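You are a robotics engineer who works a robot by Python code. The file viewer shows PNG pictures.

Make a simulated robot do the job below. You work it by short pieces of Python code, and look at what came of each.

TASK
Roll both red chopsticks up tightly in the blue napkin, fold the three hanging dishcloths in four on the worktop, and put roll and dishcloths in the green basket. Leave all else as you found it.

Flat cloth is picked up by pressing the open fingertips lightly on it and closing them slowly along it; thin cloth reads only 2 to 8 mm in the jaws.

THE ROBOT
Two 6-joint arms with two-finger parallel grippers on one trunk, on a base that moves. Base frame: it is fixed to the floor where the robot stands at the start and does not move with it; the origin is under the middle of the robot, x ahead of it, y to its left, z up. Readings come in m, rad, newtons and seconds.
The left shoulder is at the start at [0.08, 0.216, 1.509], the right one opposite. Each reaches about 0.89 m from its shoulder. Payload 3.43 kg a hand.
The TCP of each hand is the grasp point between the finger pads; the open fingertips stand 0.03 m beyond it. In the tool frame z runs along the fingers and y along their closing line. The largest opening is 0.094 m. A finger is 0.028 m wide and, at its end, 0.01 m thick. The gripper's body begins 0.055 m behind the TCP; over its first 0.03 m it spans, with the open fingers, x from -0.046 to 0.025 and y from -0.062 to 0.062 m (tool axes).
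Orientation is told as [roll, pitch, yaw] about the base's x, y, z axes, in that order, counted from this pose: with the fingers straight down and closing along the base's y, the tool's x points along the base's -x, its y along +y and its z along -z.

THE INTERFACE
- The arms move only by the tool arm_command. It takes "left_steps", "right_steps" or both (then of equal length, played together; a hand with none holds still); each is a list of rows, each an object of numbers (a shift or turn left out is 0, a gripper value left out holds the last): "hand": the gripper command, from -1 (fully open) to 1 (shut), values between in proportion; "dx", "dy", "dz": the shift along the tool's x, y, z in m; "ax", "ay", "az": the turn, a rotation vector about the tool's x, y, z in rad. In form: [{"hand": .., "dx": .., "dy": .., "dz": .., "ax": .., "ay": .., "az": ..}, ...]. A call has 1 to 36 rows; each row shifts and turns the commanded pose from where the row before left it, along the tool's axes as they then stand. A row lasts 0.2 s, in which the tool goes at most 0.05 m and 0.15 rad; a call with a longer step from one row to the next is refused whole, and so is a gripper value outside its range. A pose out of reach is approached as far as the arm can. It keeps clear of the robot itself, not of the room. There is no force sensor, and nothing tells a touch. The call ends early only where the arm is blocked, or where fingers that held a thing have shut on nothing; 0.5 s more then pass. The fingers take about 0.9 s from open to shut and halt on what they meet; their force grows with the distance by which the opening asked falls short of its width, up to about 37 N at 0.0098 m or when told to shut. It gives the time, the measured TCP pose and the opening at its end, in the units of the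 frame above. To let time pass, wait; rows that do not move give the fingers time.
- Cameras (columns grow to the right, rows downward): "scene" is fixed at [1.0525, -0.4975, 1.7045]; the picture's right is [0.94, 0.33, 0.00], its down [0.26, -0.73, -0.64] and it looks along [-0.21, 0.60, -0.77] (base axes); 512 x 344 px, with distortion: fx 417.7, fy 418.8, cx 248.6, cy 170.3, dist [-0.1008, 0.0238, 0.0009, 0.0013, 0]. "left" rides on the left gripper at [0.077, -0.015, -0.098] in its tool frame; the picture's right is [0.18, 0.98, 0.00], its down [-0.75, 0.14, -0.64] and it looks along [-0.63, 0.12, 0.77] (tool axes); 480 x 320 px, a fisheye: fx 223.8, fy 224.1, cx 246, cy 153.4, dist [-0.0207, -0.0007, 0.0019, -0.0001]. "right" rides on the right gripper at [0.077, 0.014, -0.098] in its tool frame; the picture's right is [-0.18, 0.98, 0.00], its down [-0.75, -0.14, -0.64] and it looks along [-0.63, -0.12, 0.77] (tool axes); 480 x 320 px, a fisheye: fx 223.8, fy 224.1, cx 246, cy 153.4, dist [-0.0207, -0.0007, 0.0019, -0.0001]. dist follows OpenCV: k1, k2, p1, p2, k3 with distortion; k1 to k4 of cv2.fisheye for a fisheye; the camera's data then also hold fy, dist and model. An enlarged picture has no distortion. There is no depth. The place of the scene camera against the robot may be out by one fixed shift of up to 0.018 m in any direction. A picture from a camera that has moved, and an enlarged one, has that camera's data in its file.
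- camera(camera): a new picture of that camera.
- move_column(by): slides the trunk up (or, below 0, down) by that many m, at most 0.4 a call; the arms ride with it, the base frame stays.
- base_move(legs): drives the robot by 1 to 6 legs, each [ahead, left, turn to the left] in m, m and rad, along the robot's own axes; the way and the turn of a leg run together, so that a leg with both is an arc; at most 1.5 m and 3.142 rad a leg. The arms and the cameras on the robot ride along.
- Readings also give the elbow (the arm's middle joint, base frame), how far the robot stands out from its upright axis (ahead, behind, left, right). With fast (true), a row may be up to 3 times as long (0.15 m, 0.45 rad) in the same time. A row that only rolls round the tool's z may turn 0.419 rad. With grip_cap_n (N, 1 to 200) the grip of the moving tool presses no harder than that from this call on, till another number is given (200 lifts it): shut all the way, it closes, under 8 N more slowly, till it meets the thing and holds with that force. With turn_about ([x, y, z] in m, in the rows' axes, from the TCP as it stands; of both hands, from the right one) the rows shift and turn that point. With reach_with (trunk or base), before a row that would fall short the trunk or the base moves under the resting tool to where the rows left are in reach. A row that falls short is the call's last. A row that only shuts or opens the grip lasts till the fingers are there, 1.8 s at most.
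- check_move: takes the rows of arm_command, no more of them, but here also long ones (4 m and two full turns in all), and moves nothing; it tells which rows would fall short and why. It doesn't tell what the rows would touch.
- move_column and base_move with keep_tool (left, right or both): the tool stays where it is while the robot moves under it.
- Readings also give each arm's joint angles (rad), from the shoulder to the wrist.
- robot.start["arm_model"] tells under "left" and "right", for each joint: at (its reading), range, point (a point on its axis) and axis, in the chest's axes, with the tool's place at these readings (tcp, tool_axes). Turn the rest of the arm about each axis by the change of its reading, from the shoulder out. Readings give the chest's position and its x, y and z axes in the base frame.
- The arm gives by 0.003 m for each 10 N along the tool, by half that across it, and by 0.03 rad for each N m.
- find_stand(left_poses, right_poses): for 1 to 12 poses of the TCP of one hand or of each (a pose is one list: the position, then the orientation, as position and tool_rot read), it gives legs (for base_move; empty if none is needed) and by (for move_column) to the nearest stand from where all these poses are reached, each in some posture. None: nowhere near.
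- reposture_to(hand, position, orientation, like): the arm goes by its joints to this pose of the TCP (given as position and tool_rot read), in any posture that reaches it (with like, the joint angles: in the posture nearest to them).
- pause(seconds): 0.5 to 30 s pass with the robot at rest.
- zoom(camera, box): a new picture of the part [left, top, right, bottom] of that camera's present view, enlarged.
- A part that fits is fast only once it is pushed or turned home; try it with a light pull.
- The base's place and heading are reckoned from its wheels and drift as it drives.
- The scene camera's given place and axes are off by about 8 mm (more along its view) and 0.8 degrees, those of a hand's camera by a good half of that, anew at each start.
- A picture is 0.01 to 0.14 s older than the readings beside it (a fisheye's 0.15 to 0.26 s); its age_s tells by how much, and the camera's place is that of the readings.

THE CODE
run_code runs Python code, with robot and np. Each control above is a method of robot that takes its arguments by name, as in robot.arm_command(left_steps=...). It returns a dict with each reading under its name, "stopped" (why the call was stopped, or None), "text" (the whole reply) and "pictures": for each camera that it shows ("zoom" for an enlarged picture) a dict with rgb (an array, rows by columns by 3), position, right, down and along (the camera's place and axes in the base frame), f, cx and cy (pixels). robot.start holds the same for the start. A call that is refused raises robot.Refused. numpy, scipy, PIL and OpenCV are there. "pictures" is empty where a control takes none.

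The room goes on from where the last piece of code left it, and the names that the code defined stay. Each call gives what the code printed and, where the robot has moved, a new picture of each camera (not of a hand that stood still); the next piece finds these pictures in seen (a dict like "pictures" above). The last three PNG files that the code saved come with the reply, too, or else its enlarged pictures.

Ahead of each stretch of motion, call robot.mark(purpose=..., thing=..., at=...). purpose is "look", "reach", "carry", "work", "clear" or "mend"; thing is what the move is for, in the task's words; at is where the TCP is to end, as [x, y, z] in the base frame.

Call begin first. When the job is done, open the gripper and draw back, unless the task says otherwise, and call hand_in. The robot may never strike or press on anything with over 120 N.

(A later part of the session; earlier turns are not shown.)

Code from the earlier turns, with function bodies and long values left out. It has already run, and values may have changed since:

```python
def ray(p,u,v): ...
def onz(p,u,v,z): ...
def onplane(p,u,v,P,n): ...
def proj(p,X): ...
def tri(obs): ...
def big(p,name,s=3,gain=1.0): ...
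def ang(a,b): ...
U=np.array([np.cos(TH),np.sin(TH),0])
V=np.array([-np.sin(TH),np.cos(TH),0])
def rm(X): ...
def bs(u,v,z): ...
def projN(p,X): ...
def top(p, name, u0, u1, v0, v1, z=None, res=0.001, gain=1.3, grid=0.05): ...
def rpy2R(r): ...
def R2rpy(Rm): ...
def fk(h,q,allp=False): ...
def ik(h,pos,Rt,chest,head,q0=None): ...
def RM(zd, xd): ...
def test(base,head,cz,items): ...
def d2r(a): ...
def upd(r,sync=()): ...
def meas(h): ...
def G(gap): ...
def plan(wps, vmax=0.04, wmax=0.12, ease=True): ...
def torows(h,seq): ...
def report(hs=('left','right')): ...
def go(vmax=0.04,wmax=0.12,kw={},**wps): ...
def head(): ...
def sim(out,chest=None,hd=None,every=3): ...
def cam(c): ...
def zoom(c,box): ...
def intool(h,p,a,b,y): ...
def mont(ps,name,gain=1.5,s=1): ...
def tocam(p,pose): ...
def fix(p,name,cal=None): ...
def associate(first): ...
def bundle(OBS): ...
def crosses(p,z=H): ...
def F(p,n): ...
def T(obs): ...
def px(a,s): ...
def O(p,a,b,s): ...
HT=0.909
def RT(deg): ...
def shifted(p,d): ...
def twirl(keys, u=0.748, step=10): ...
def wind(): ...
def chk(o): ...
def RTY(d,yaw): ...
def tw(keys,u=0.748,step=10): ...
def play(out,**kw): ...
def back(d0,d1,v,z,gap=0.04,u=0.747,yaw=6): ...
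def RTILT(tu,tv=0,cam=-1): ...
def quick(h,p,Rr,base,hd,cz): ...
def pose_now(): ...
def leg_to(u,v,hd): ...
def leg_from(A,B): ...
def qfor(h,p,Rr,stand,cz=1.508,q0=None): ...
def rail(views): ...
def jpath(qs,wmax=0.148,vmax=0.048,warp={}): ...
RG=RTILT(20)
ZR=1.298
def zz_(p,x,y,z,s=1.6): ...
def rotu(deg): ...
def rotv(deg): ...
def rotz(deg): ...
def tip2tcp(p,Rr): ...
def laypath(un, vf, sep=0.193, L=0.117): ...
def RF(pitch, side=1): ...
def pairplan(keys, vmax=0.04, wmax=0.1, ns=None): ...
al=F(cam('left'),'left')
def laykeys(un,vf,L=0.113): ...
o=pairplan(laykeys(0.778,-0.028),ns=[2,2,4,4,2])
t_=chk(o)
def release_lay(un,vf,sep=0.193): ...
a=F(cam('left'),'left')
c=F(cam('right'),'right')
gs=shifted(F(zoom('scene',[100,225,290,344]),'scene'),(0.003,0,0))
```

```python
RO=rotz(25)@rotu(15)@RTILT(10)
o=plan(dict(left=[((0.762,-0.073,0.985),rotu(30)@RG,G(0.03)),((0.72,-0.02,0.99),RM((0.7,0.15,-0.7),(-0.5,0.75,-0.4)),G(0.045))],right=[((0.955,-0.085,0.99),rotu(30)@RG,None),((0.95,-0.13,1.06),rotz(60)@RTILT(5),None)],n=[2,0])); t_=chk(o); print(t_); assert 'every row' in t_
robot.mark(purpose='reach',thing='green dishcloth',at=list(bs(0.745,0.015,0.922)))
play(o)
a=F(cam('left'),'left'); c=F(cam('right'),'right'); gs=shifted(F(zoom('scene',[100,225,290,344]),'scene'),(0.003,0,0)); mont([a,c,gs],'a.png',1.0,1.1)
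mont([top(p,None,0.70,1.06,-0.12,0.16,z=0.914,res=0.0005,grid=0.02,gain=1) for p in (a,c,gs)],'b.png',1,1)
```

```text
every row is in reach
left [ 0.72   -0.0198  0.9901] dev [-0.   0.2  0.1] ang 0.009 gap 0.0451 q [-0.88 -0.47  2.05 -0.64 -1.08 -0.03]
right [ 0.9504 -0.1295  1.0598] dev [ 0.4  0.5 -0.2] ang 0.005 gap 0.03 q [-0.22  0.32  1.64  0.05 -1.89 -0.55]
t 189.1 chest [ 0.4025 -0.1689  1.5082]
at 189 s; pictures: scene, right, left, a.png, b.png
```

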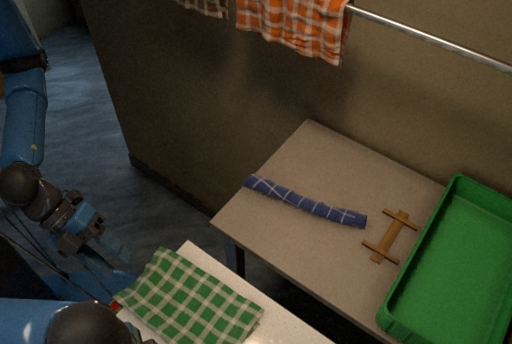

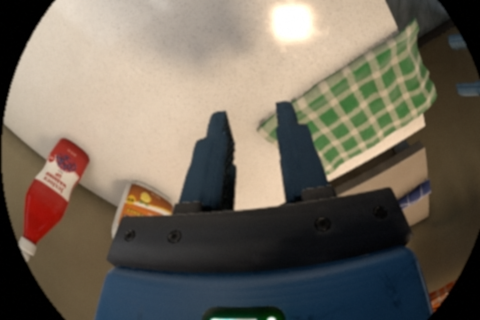

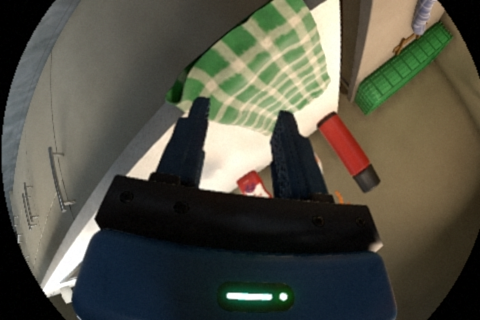

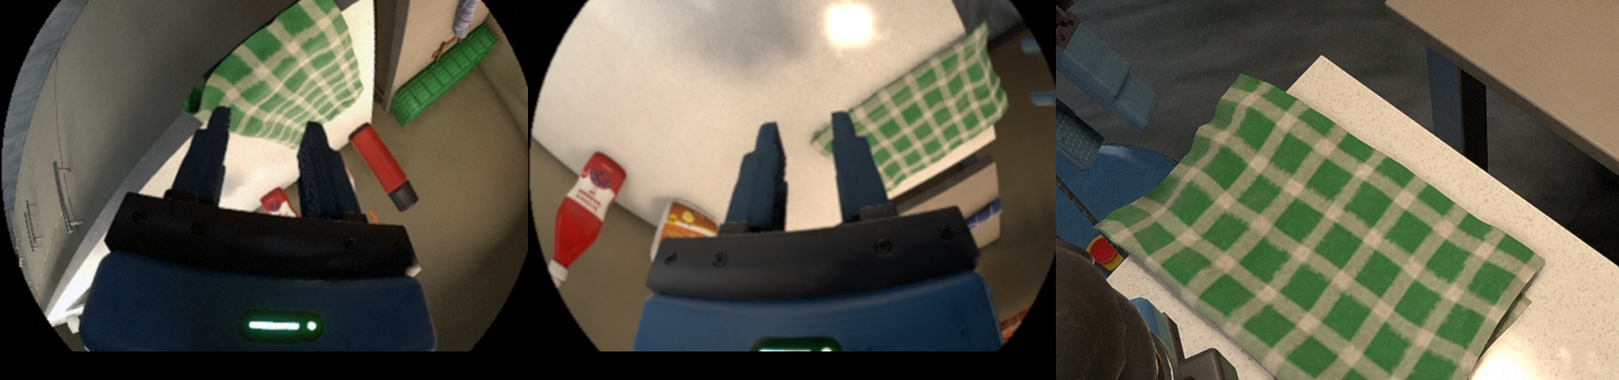

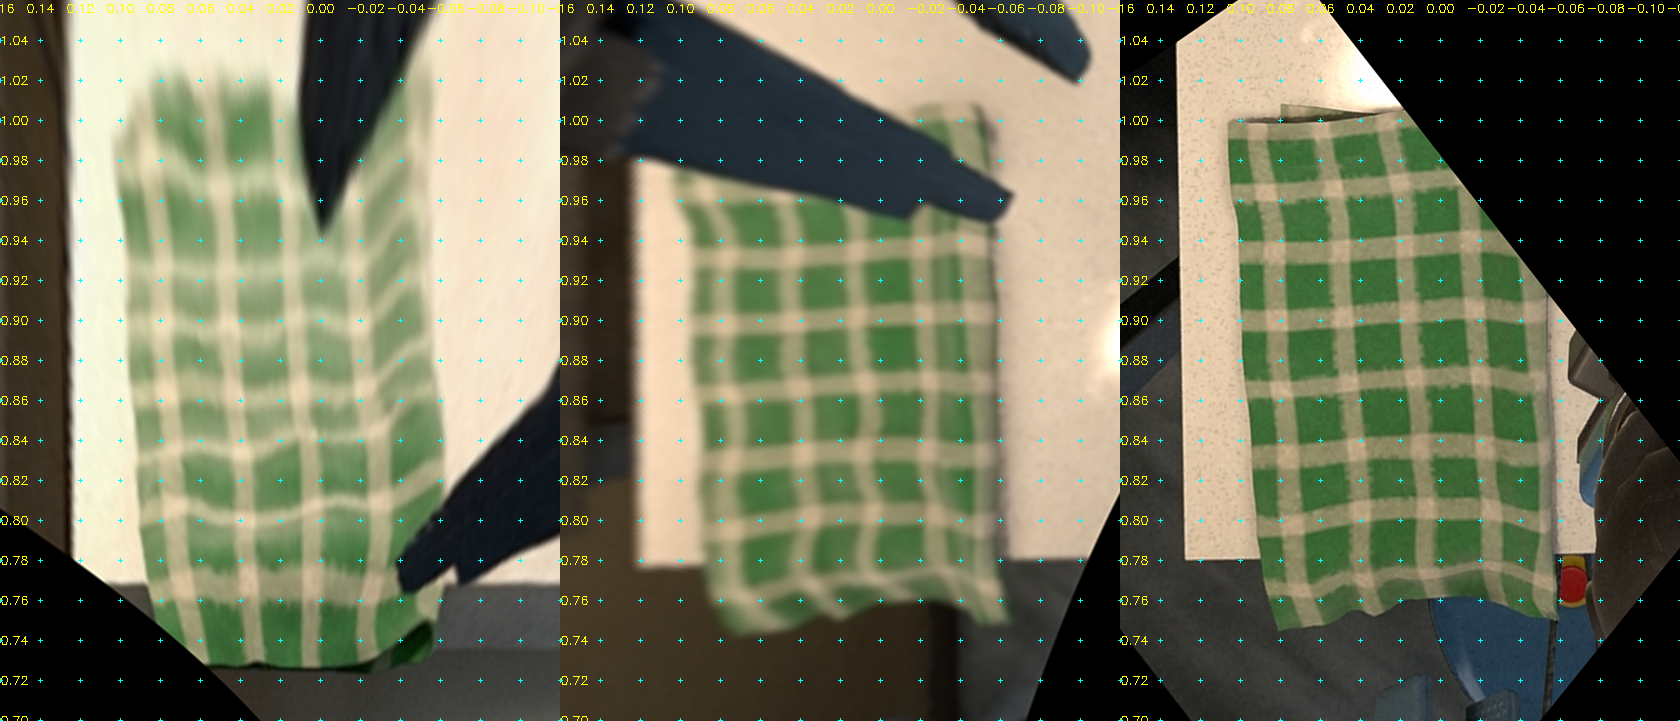

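```python
vc=0.017
def P_(p,Rr,g=None): return (tip2tcp(p,Rr),Rr,g)
o=plan(dict(left=[P_((0.728,vc,0.925),RF(20),G(0.052))]),wmax=0.13); sim(o); t_=chk(o); print(t_); assert 'every row' in t_
play(o)
a=F(zoom('left',[150,0,340,190]),'left'); big(a,'a.png',2,1.3)
```

```text
left 2 [ 0.711 -0.004  0.967] err 0.000 [-0.91 -0.55  1.91 -0.96 -0.82  0.03] el [0.3  0.15 1.18] wr [ 0.54 -0.03  1.08]
left 5 [0.703 0.012 0.943] err 0.000 [-0.82 -0.59  1.74 -1.47 -0.55  0.23] el [0.28 0.15 1.19] wr [0.51 0.   1.02]
left 6 [0.7   0.017 0.935] err 0.000 [-0.74 -0.59  1.67 -1.77 -0.46  0.4 ] el [0.27 0.14 1.19] wr [0.51 0.02 1.01]
every row is in reach
left [0.6994 0.0174 0.9351] dev [-0.4  0.4 -0.2] ang 0.005 gap 0.0521 q [-0.73 -0.59  1.68 -1.77 -0.45  0.39]
t 191.2 chest [ 0.4023 -0.1687  1.5082]
at 191 s; pictures: scene, left, a.png
```

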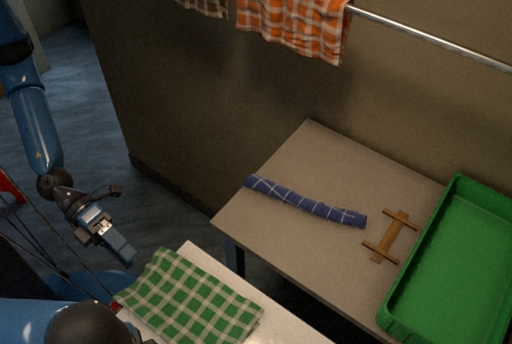

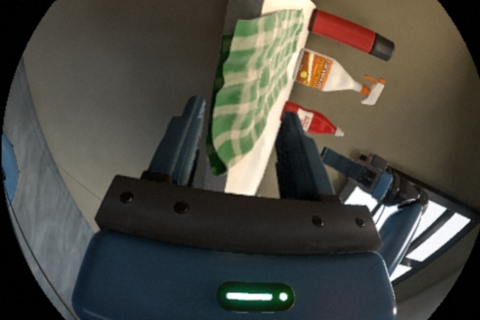

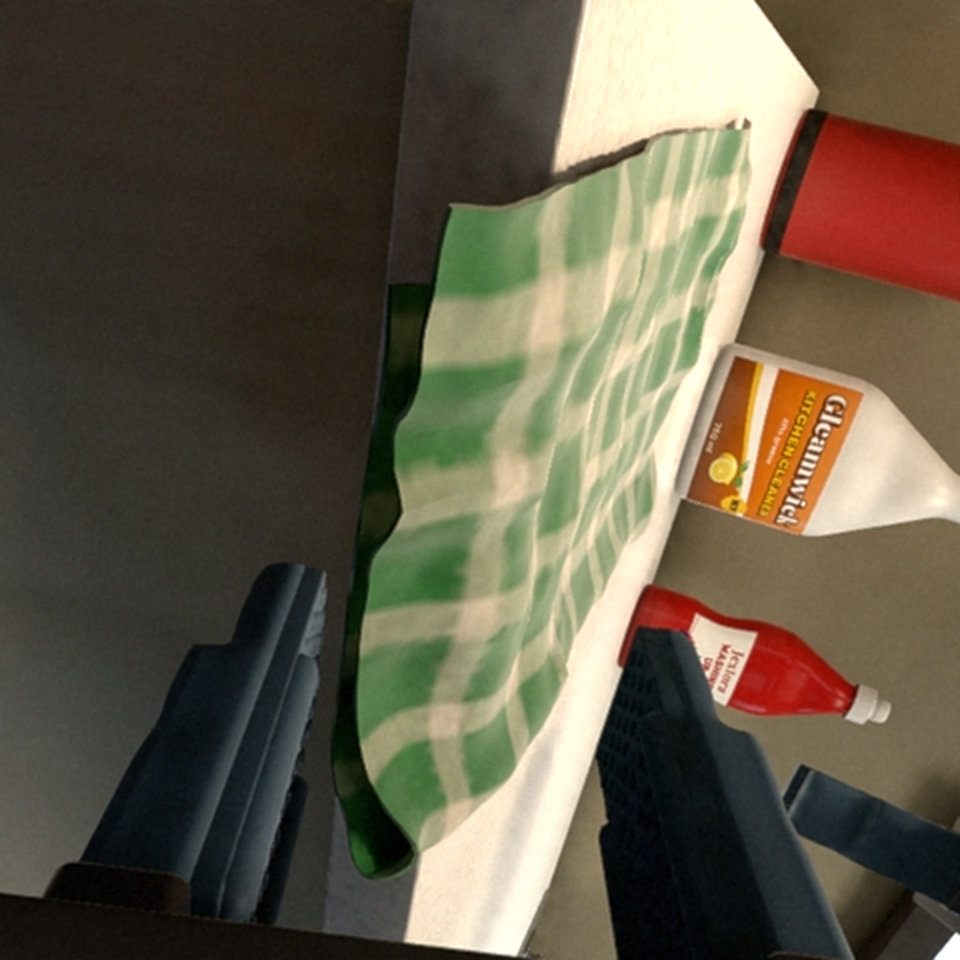

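```python
for x,y in [(352,620),(368,620),(362,500),(400,500),(388,287),(450,208)]:
    print((x,y),[rm(onplane(a,px(x,2),px(y,2),bs(u,0,0),U)) for u in (0.748,0.758)])
print('edge',zz_(a,556,170,HT,2),zz_(a,410,900,HT,2))
```

```text
(352, 620) [array([0.748 , 0.0062, 0.8923]), array([0.758 , 0.0001, 0.8878])]
(368, 620) [array([0.748 , 0.0075, 0.8958]), array([0.758 , 0.0015, 0.8916])]
(362, 500) [array([0.748 , 0.0319, 0.892 ]), array([0.758 , 0.0275, 0.8875])]
(400, 500) [array([0.748 , 0.0342, 0.8996]), array([0.758 , 0.03  , 0.8957])]
(388, 287) [array([0.748, 0.068, 0.893]), array([0.758 , 0.0661, 0.8886])]
(450, 208) [array([0.748 , 0.0807, 0.9019]), array([0.758 , 0.0797, 0.8981])]
edge [0.7779 0.087  0.909 ] [ 0.7715 -0.0932  0.909 ]
at 191 s; pictures: none, as the robot has not moved
```

```python
go(left=[P_((0.735,vc,0.912),RF(20),G(0.072)),P_((0.7725,vc,0.909),RF(20))],right=[((0.95,-0.16,1.06),None,None),((0.95,-0.18,1.06),None,None)],n=[2,3])
go(left=[P_((0.7725,vc,0.912),RF(20),1.0),(None,None,None)],n=[5,1])
a=F(zoom('left',[150,0,340,190]),'left'); big(a,'a.png',1,1.3)
def flipkeys(vc,uf):
    c=(0.772+uf)/2; r=(uf-0.772)/2
    return [P_((c-r*np.cos(np.radians(t)),vc,0.912+(0.010*t/180)+0.84*r*np.sin(np.radians(t))),RF(p)) for t,p in ((20,33),(45,52),(75,72),(100,85),(130,90),(155,90),(170,90),(180,90))]
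o=plan(dict(left=flipkeys(vc,0.985),n=[2,3,3,3,3,3,2,2])); sim(o,every=4); print(chk(o))
```

```text
left [0.7439 0.0175 0.9193] dev [-0.4  0.5  0. ] ang 0.005 gap 0.072 q [-0.58 -0.47  1.57 -1.91 -0.32  0.47]
right [ 0.9505 -0.179   1.0598] dev [ 0.5  1.  -0.2] ang 0.004 gap 0.03 q [-0.12  0.27  1.72  0.06 -1.92 -0.65]
t 193.3 chest [ 0.4024 -0.1688  1.5082]
left [0.7437 0.0172 0.9223] dev [-0.6  0.2  0. ] ang 0.006 gap 0.0063 q [-0.58 -0.48  1.58 -1.87 -0.31  0.43]
t 196.4 chest [ 0.4023 -0.1689  1.5082]
left 3 [0.774 0.017 0.988] err 0.000 [-0.46 -0.4   2.01 -0.19 -0.85 -1.3 ] el [0.32 0.08 1.16] wr [0.63 0.02 1.13]
left 7 [0.842 0.017 1.031] err 0.000 [-0.38  0.03  1.91 -0.04 -1.62 -1.46] el [0.47 0.05 1.15] wr [0.78 0.02 1.23]
left 11 [0.912 0.017 1.03 ] err 0.000 [-0.35  0.36  1.49 -0.01 -1.79 -1.48] el [0.59 0.05 1.18] wr [0.9  0.02 1.23]
left 15 [0.966 0.017 0.998] err 0.000 [-0.34  0.56  1.07  0.   -1.63 -1.49] el [0.65 0.04 1.22] wr [0.97 0.02 1.2 ]
left 19 [0.984 0.017 0.959] err 0.000 [-0.33  0.66  0.77  0.   -1.43 -1.49] el [0.68 0.04 1.25] wr [0.98 0.02 1.16]
left 20 [0.985 0.017 0.952] err 0.000 [-0.33  0.68  0.72  0.   -1.39 -1.49] el [0.68 0.04 1.25] wr [0.98 0.02 1.16]
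every row is in reach
at 196 s; pictures: scene, right, left, a.png
```

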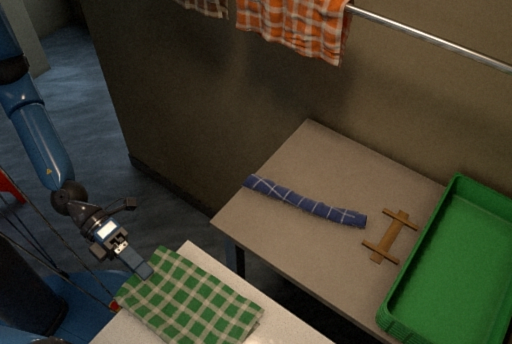

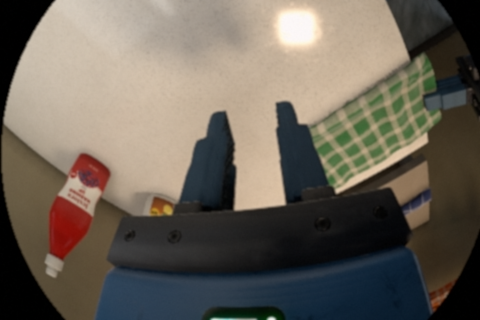

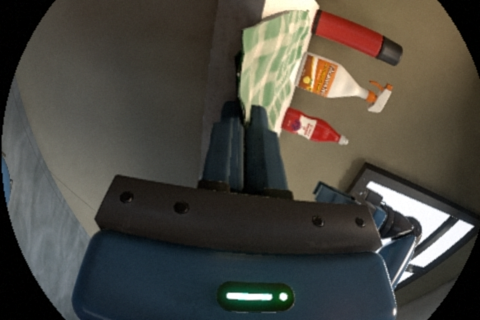

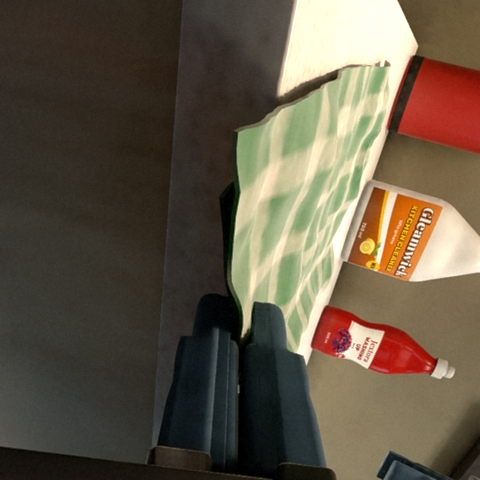

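```python
fk_=flipkeys(vc,0.985)
robot.mark(purpose='work',thing='green dishcloth',at=list(bs(0.985,vc,0.952)))
go(left=fk_[:6],n=[3,3,3,3,3,3])
a=F(cam('left'),'left'); c=F(zoom('right',[250,30,470,230]),'right'); gs=shifted(F(zoom('scene',[130,225,320,344]),'scene'),(0.003,0,0)); mont([a,c,gs],'a.png',1.0,1.1)
```

```text
left [0.9754 0.0165 0.9884] dev [ 0.4 -0.5 -0. ] ang 0.005 gap 0.0029 q [-0.34  0.6   0.97 -0.   -1.57 -1.49]
t 200.8 chest [ 0.4026 -0.1689  1.5082]
at 201 s; pictures: scene, left, a.png
```

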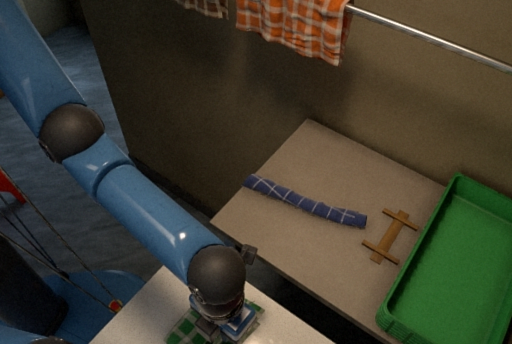

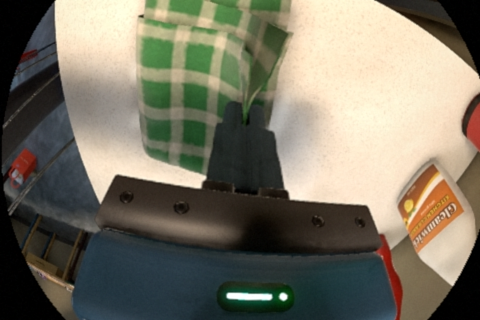

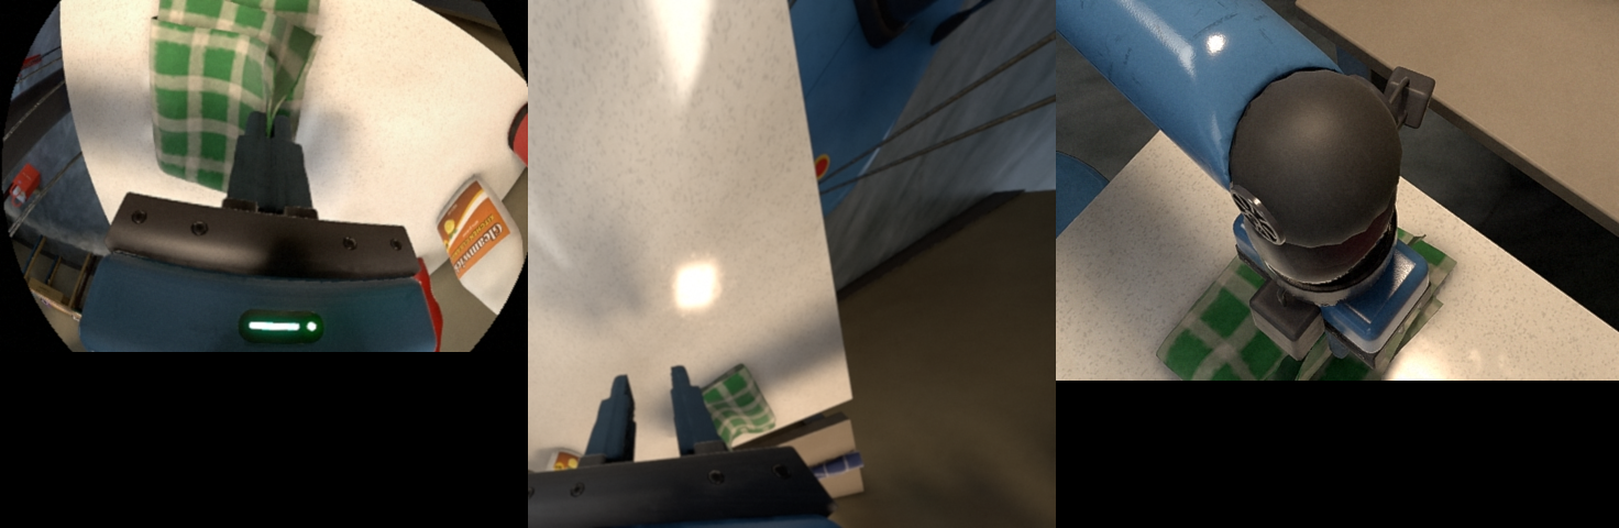

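```python
a=F(zoom('left',[130,0,320,190]),'left'); c=F(zoom('right',[270,60,400,190]),'right'); mont([a,c],'a.png',1.1,1.7)
mont([top(p,None,0.82,1.06,-0.12,0.16,z=0.916,res=0.0005,grid=0.02,gain=1) for p in (F(cam('left'),'left'),c)],'b.png',1,1.2)
```

```text
at 201 s; pictures: a.png, b.png
```

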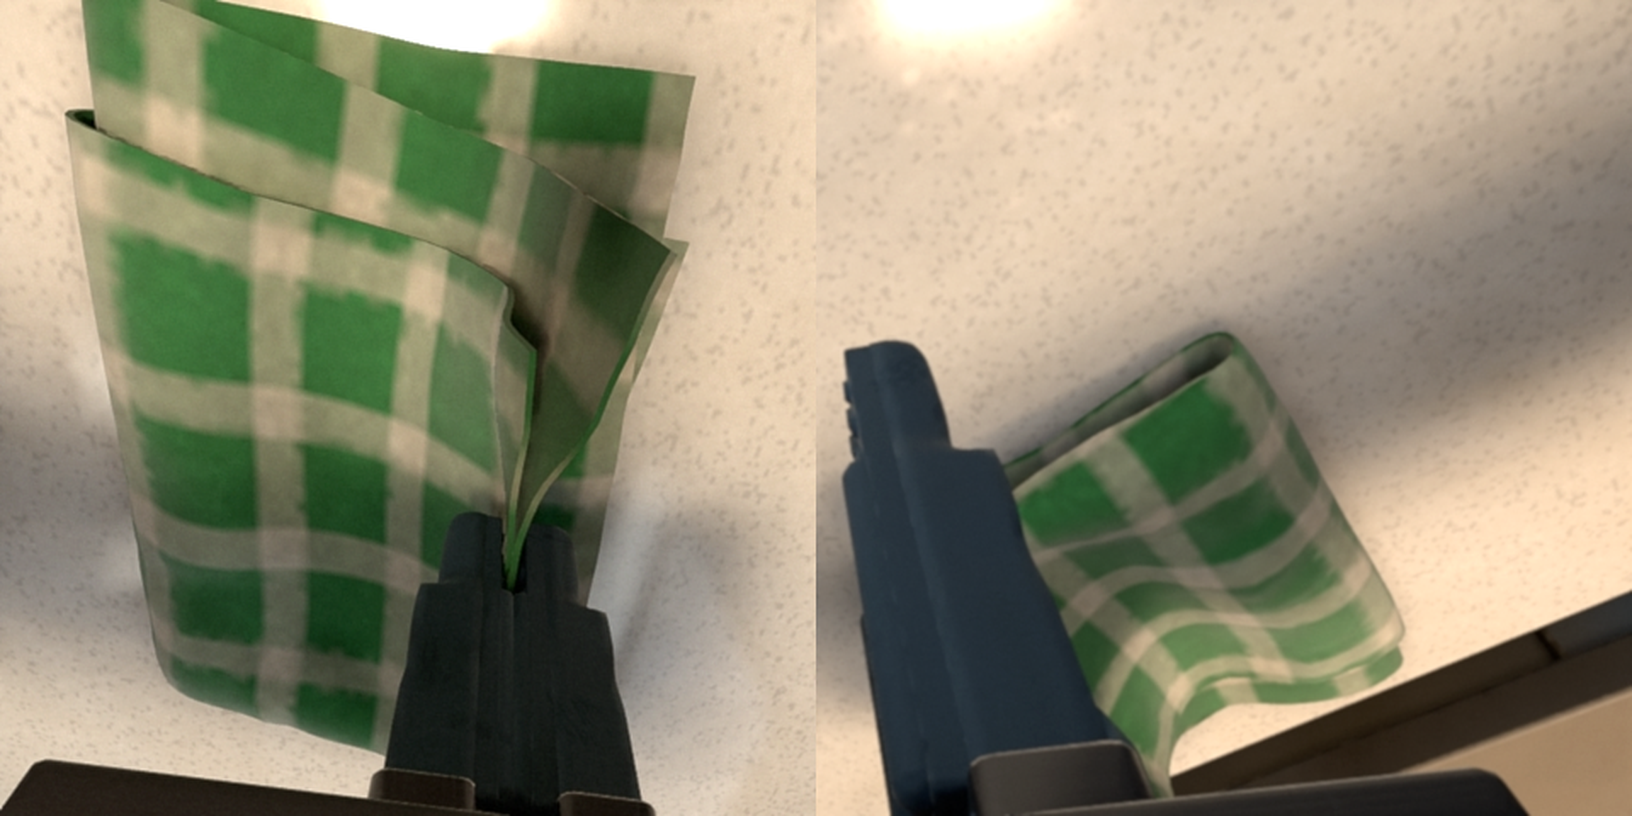

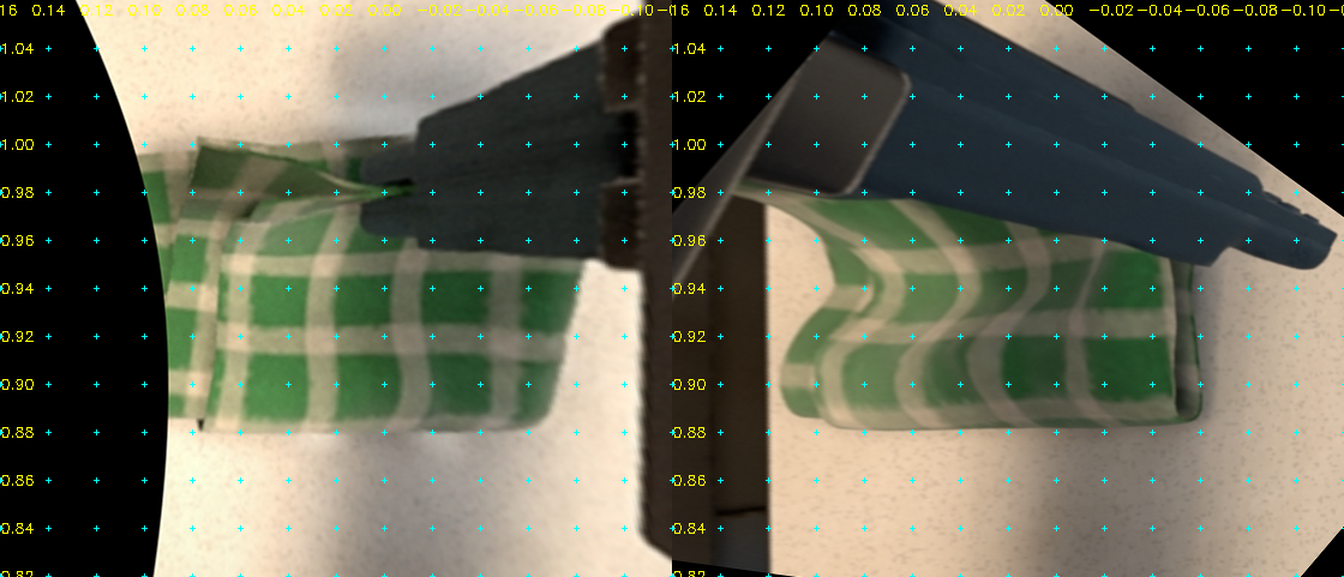

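```python
go(left=[P_((0.983,0.020,0.937),RF(90)),P_((0.987,0.022,0.924),RF(90))],n=[2,2])
robot.mark(purpose='clear',thing='green dishcloth',at=list(bs(0.99,0.02,1.06)))
go(left=[P_((0.989,0.022,0.928),RF(90),G(0.026)),P_((0.990,0.022,0.929),RF(90)),P_((0.991,0.022,0.930),RF(90)),P_((1.005,0.022,0.945),RF(86)),P_((0.99,0.03,1.03),RF(84))],n=[1,1,1,2,3])
a=F(zoom('left',[130,0,320,190]),'left'); c=F(zoom('right',[270,60,400,190]),'right'); mont([a,c],'a.png',1.1,1.7)
```

```text
left [0.9871 0.0208 0.954 ] dev [ 0.1 -1.2 -0. ] ang 0.006 gap 0.0029 q [-0.33  0.69  0.7  -0.   -1.4  -1.5 ]
t 202.2 chest [ 0.4024 -0.1688  1.5082]
left [0.988  0.0288 1.0594] dev [ 1.1 -1.2 -0.4] ang 0.008 gap 0.0258 q [-0.32  0.57  1.24 -0.01 -1.71 -1.52]
t 204.2 chest [ 0.4024 -0.1689  1.5082]
at 204 s; pictures: scene, left, a.png
```

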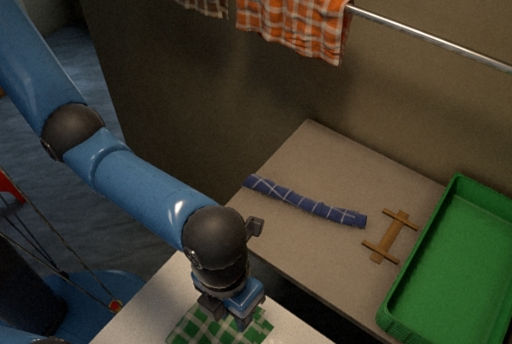

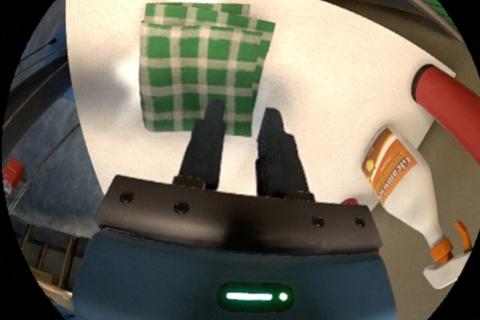

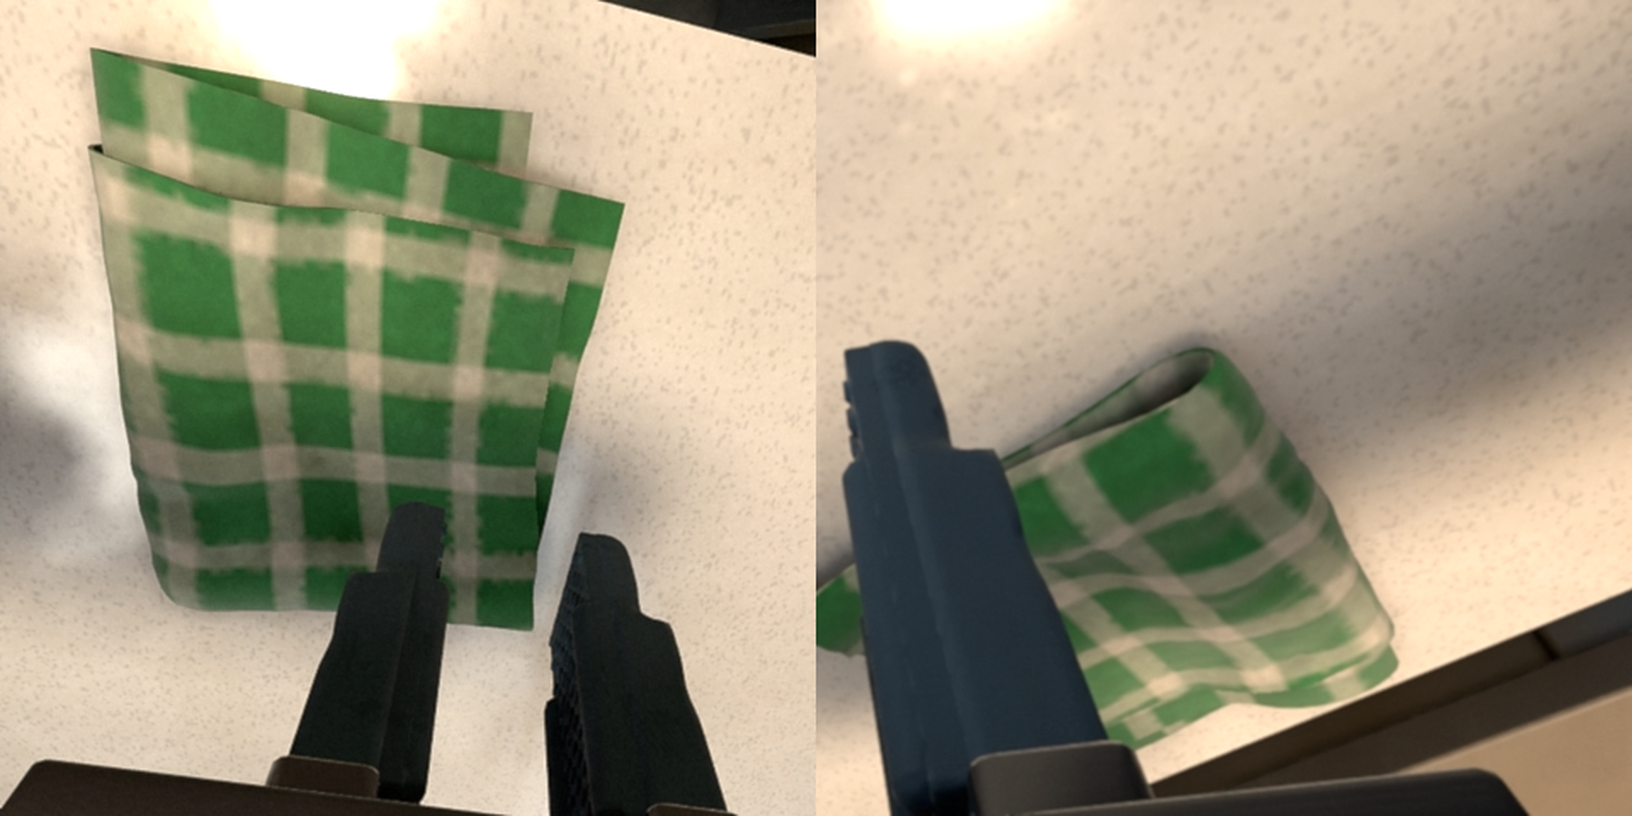

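```python
for n,(x,y,z) in dict(l2=(531,113,0.915),l3=(624,204,0.917),l4=(573,250,0.92),foldcorner=(532,630,0.925),crease_in=(91,48,0.917),crease_out=(90,147,0.92),crease2=(165,590,0.92)).items(): print(n,zz_(a,x,y,z,1.7))
top(a,'b.png',0.84,1.06,-0.10,0.14,z=0.918,res=0.0004,grid=0.02,gain=1);
```

```text
l2 [0.9971 0.1045 0.915 ]
l3 [1.0274 0.0892 0.917 ]
l4 [1.0149 0.0759 0.92  ]
foldcorner [ 1.0287 -0.0568  0.925 ]
crease_in [0.8885 0.0973 0.917 ]
crease_out [0.8859 0.0774 0.92  ]
crease2 [ 0.8885 -0.0569  0.92  ]
at 204 s; pictures: b.png
```

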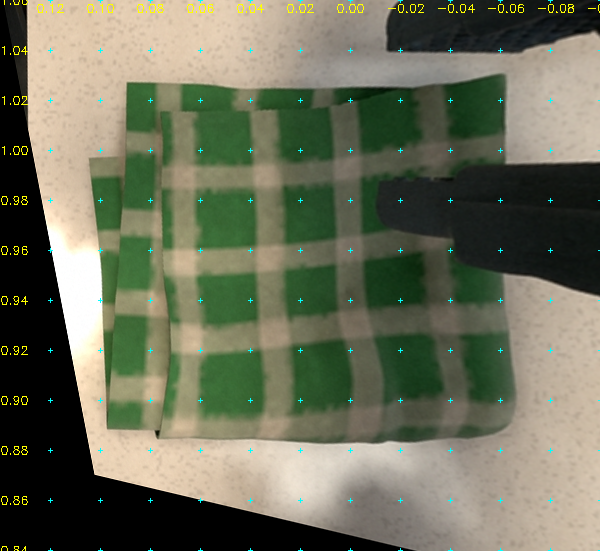

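```python
for x,y in [(1205,349),(1213,362),(1200,382),(1160,410),(1110,430),(1050,450),(1160,368),(1100,403)]:
    print((x,y),rm(onplane(c,px(x-816,1.7),px(y,1.7),bs(0,-0.057,0),V)))
print(T([O(a,378,235,1.7)+(),O(c,1150-816,698,1.7)]))
for (xa,ya),(xc,yc) in [((287,452),(1128,540)),((268,355),(1190,622)),((250,232),(1268,668)),((372,465),(1060,555)),((366,380),(1130,632)),((362,240),(1160,683))]:
    print(T([O(a,xa,ya,1.7),O(c,xc-816,yc,1.7)]))
```

```text
(1205, 349) [ 0.8917 -0.057   0.9163]
(1213, 362) [ 0.8919 -0.057   0.9223]
(1200, 382) [ 0.8968 -0.057   0.9266]
(1160, 410) [ 0.9079 -0.057   0.9284]
(1110, 430) [ 0.9207 -0.057   0.9255]
(1050, 450) [ 0.9366 -0.057   0.9203]
(1160, 368) [ 0.9029 -0.057   0.9137]
(1100, 403) [ 0.9199 -0.057   0.9137]
(array([0.96  , 0.0695, 0.9163]), [0.0011, 0.0011])
(array([ 0.9339, -0.0013,  0.9111]), [0.0019, 0.0019])
(array([0.9313, 0.0334, 0.9225]), [0.0028, 0.0028])
(array([0.9239, 0.0663, 0.9258]), [0.0014, 0.0014])
(array([ 0.9585, -0.0039,  0.905 ]), [0.0024, 0.0024])
(array([0.9546, 0.0299, 0.9177]), [0.0031, 0.0031])
(array([0.955 , 0.0672, 0.9138]), [0.0006, 0.0006])
at 204 s; pictures: none, as the robot has not moved
```

```python
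robot.mark(purpose='work',thing='green dishcloth',at=list(bs(0.903,0.022,0.951)))
go(left=[P_((0.935,0.018,0.95),RF(86),G(0.004)),P_((0.926,0.018,0.921),RF(90)),P_((0.904,0.022,0.921),RF(90)),P_((0.904,0.022,0.95),RF(86)),P_((0.93,0.02,1.03),RF(80))],n=[3,3,5,2,3])
a=F(zoom('left',[150,0,350,200]),'left'); big(a,'a.png',1,1)
top(a,'b.png',0.84,1.06,-0.10,0.14,z=0.918,res=0.0004,grid=0.02,gain=1);
```

```text
left [0.9253 0.0197 1.0597] dev [ 0.5 -0.3  0.2] ang 0.003 gap 0.0038 q [-0.35  0.35  1.6  -0.01 -1.77 -1.49]
t 208.0 chest [ 0.4022 -0.1688  1.5082]
at 208 s; pictures: scene, left, a.png, b.png
```

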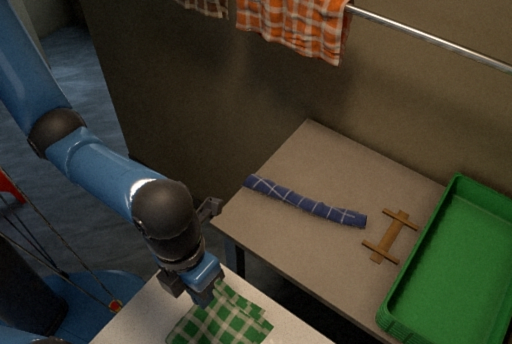

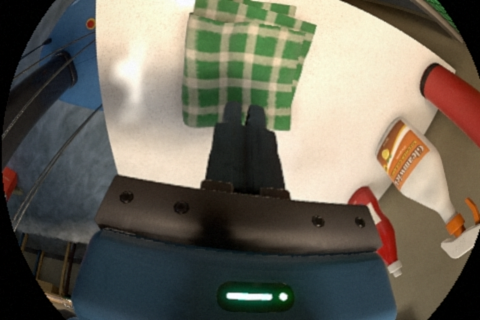

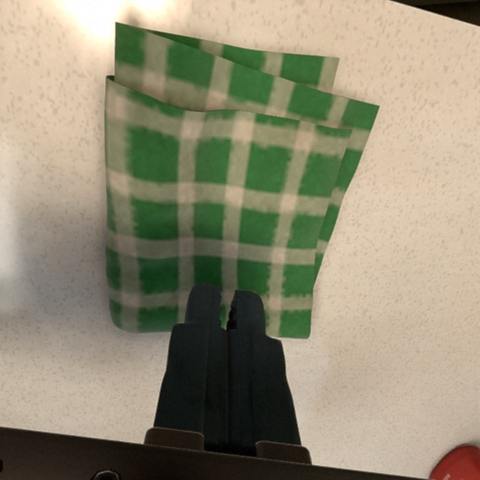

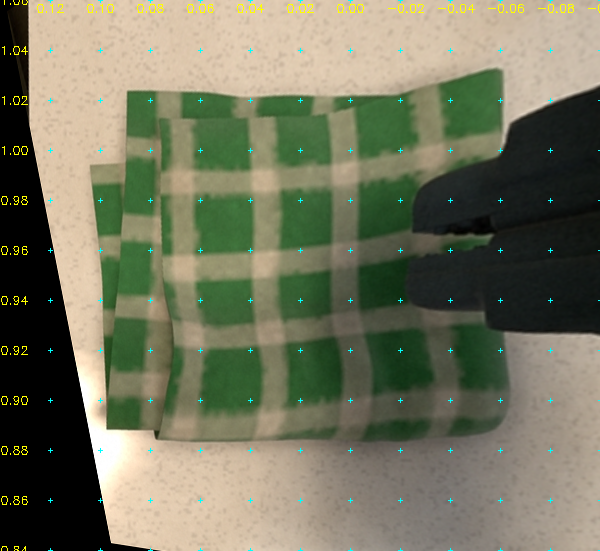

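```python
zo=shifted(F(zoom('scene',[225,0,365,80]),'scene'),(0.003,0,0)); big(zo,'b.png',2,1.8)
SO=(0.087,0.11,56)
qL=qfor('left',(0.632,0.485,1.385),RTILT(26),SO); qR=qfor('right',(0.832,0.485,1.385),RTILT(26,8),SO); print(qL,qR)
o=jpath(dict(left=(qL,G(0.05)),right=(qR,G(0.05))),warp=dict(left=lambda s:max(0,(s-0.15)/0.85))); print(len(o['left']),min(np.linalg.norm(a_[0]-b_[0]) for a_,b_ in zip(o['left'],o['right'])))
t_=chk(o); print(t_); assert 'every row' in t_
robot.mark(purpose='reach',thing='orange dishcloth',at=list(bs(0.632,0.485,1.385)))
play(o)
r=upd(robot.base_move(legs=[leg_to(*SO)]),('left','right')); print(r['stopped'],pose_now()); report()
a=F(zoom('left',[200,0,400,180]),'left'); c=F(zoom('right',[190,0,380,190]),'right'); mont([a,c],'a.png',1.4,1.6)
```

```text
[-0.668   1.1664  0.      1.0796  0.138  -1.809  -0.2469] [ 0.2261  1.0882  0.      1.2539 -0.2195 -1.9098  0.6644]
13 0.18947730974172416
every row is in reach
left [ 1.0597 -0.2482  1.384 ] dev [ 0.4 -1.8 -1.2] ang 0.008 gap 0.0498 q [-0.67  1.17  1.07  0.14 -1.81 -0.25]
right [ 1.21   -0.3782  1.3854] dev [0.4 0.1 0.2] ang 0.001 gap 0.051 q [ 0.23  1.09  1.26 -0.22 -1.91  0.66]
t 211.8 chest [ 0.4026 -0.1691  1.5082]
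None (np.float64(0.08452801709846218), np.float64(0.0997002724439712), np.float64(55.586031360582005))
left [0.6313 0.4732 1.385 ] dev [0. 0. 0.] ang 0.000 gap 0.0498 q [-0.67  1.17  1.06  0.14 -1.81 -0.25]
right [0.8296 0.4737 1.3861] dev [0. 0. 0.] ang 0.000 gap 0.051 q [ 0.23  1.09  1.26 -0.22 -1.91  0.66]
t 215.2 chest [0.0823 0.1029 1.5082]
at 215 s; pictures: scene, right, left, b.png, a.png
```

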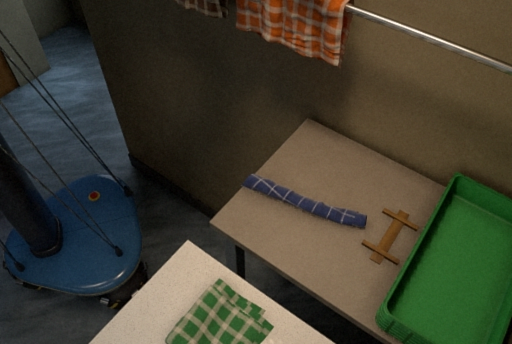

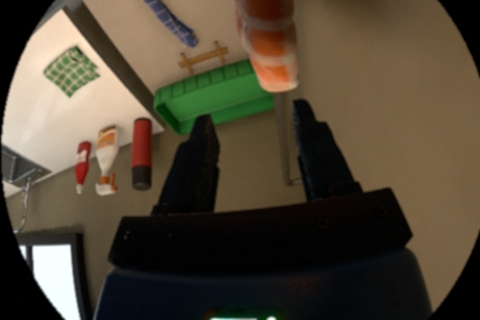

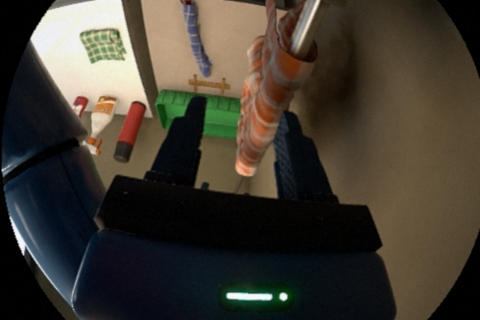

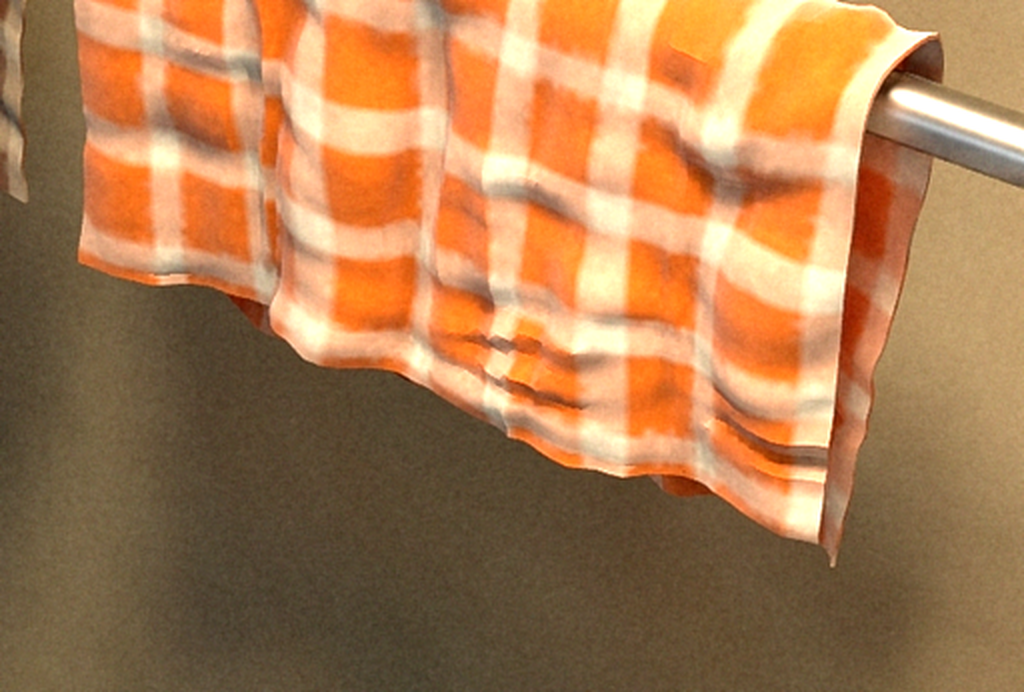

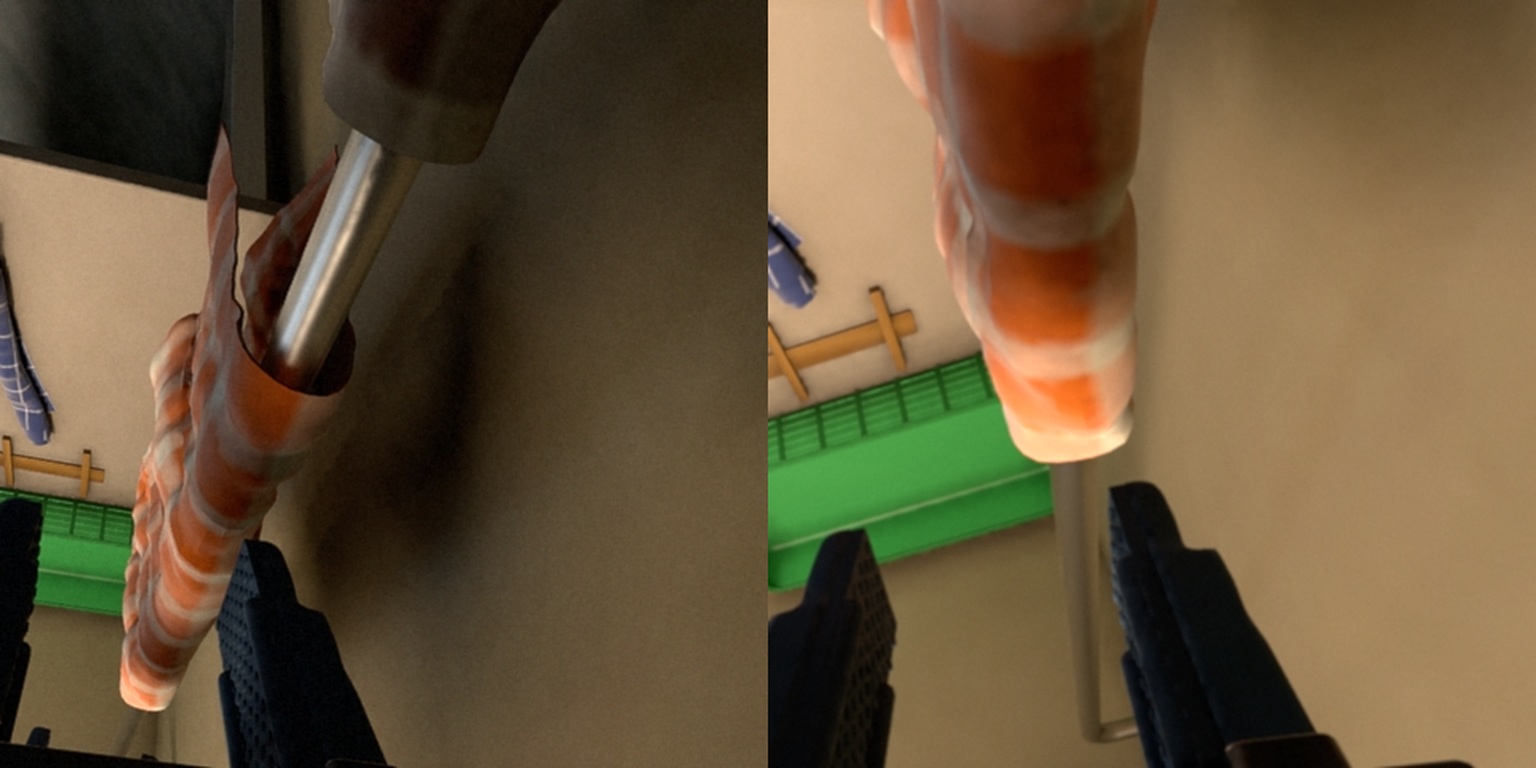

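```python
def railv(p,pairs,s=1.6):
    for (x1,y1),(x2,y2) in pairs:
        r1=rm(ray(p,px(x1,s),px(y1,s))); r2=rm(ray(p,px(x2,s),px(y2,s))); o_=rm(p['position'])
        a1=np.arctan2(r1[1],-r1[2]); a2=np.arctan2(r2[1],-r2[2]); am=(a1+a2)/2; Dz=o_[2]-ZR
        print('rail v %.4f radius %.4f u %.3f'%(o_[1]+Dz*np.tan(am),Dz/np.cos(am)*np.sin(abs(a2-a1)/2),o_[0]+Dz*r1[0]/-r1[2]))
railv(a,[((353,132),(420,165)),((275,335),(330,355))]); railv(c,[((1049-768,470),(1085-768,468)),((1083-768,720),(1099-768,715))])
print('near edge',zz_(a,315,395,1.314),'far edge',zz_(c,1075-768,462,1.313),'brown edge',zz_(a,440,163,1.314))
print('rest',zz_(c,877-768,288,0.917),'(1.0695,.4536)')
print('front near',T([O(a,222,125,1.6),O(zo,80,262,2)]))
for n,(x,y),vs in (('front far',(822,544),(0.497,0.505)),('back far',(834,567),(0.52,0.53)),('front near',(80,262),(0.497,0.505))):
    print(n,[rm(onplane(zo,px(x,2),px(y,2),bs(0,v,0),V)) for v in vs])
print('back near',[rm(onplane(a,px(337,1.6),px(145,1.6),bs(u,0,0),U)) for u in (0.612,0.618,0.624)])
```

```text
rail v 0.5090 radius 0.0075 u 0.571
rail v 0.5099 radius 0.0079 u 0.615
rail v 0.5090 radius 0.0060 u 0.894
rail v 0.5165 radius 0.0057 u 1.175
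near edge [0.6183 0.5134 1.314 ] far edge [0.8748 0.508  1.313 ] brown edge [0.5664 0.5142 1.314 ]
rest [1.0745 0.4435 0.917 ] (1.0695,.4536)
front near (array([0.6251, 0.4888, 1.1749]), [0.0016, 0.0016])
front far [array([0.88  , 0.497 , 1.1834]), array([0.8765, 0.505 , 1.1771])]
back far [array([0.875 , 0.52  , 1.1595]), array([0.8707, 0.53  , 1.1515])]
front near [array([0.6201, 0.497 , 1.1696]), array([0.6133, 0.505 , 1.1631])]
back near [array([0.612 , 0.5246, 1.1999]), array([0.618 , 0.5286, 1.1845]), array([0.624 , 0.5326, 1.1692])]
at 215 s; pictures: none, as the robot has not moved
```

```python
def astride(uL,uR,vL,vR,sL,sR):
    zc=1.308; g=0.044; off=0.0104-g/2-0.0018
    go(left=[((uL,vL,1.362),RG,G(g)),((uL,vL,zc-sL),RG,None),((uL,vL+off,zc-sL),RG,None),(None,None,None)],
       right=[((uR,vR,1.362),RG,G(g)),((uR,vR,zc-sR),RG,None),((uR,vR+off,zc-sR),RG,None),(None,None,None)],n=[3,4,3,1])
    go(left=[((uL,vL+off,zc),RG,None),((uL,vL,zc),RG,G(0.034))],right=[((uR,vR+off,zc),RG,None),((uR,vR,zc),RG,G(0.034))],n=[5,3])
uL,uR,vL,vR=0.640,0.837,0.5108,0.5115
robot.mark(purpose='reach',thing='orange dishcloth',at=list(bs(uL,vL,1.308)))
astride(uL,uR,vL,vR,0.007,0.020)
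zo2=shifted(F(zoom('scene',[225,0,365,80]),'scene'),(0.003,0,0)); mont([zo,zo2],'b.png',1.8,1.5)
a=F(zoom('left',[180,40,330,190]),'left'); c=F(zoom('right',[180,40,330,190]),'right'); mont([a,c],'a.png',2,1.2)
```

```text
left [0.6425 0.4968 1.3002] dev [ 2.5 -0.6 -0.8] ang 0.004 gap 0.0441 q [-0.65  1.17  0.81  0.1  -1.65 -0.3 ]
right [0.8393 0.4972 1.2871] dev [ 2.3 -0.9 -0.9] ang 0.003 gap 0.0441 q [ 0.2   1.11  0.9  -0.24 -1.75  0.7 ]
t 217.8 chest [0.085  0.1024 1.5082]
left [0.6418 0.5093 1.3082] dev [ 1.8 -1.5  0.2] ang 0.005 gap 0.0344 q [-0.63  1.2   0.77  0.11 -1.64 -0.32]
right [0.8397 0.5095 1.3075] dev [ 2.7 -2.  -0.5] ang 0.004 gap 0.0338 q [ 0.19  1.18  0.81 -0.25 -1.74  0.72]
t 220.4 chest [0.0851 0.1015 1.5082]
at 220 s; pictures: scene, right, left, b.png, a.png
```

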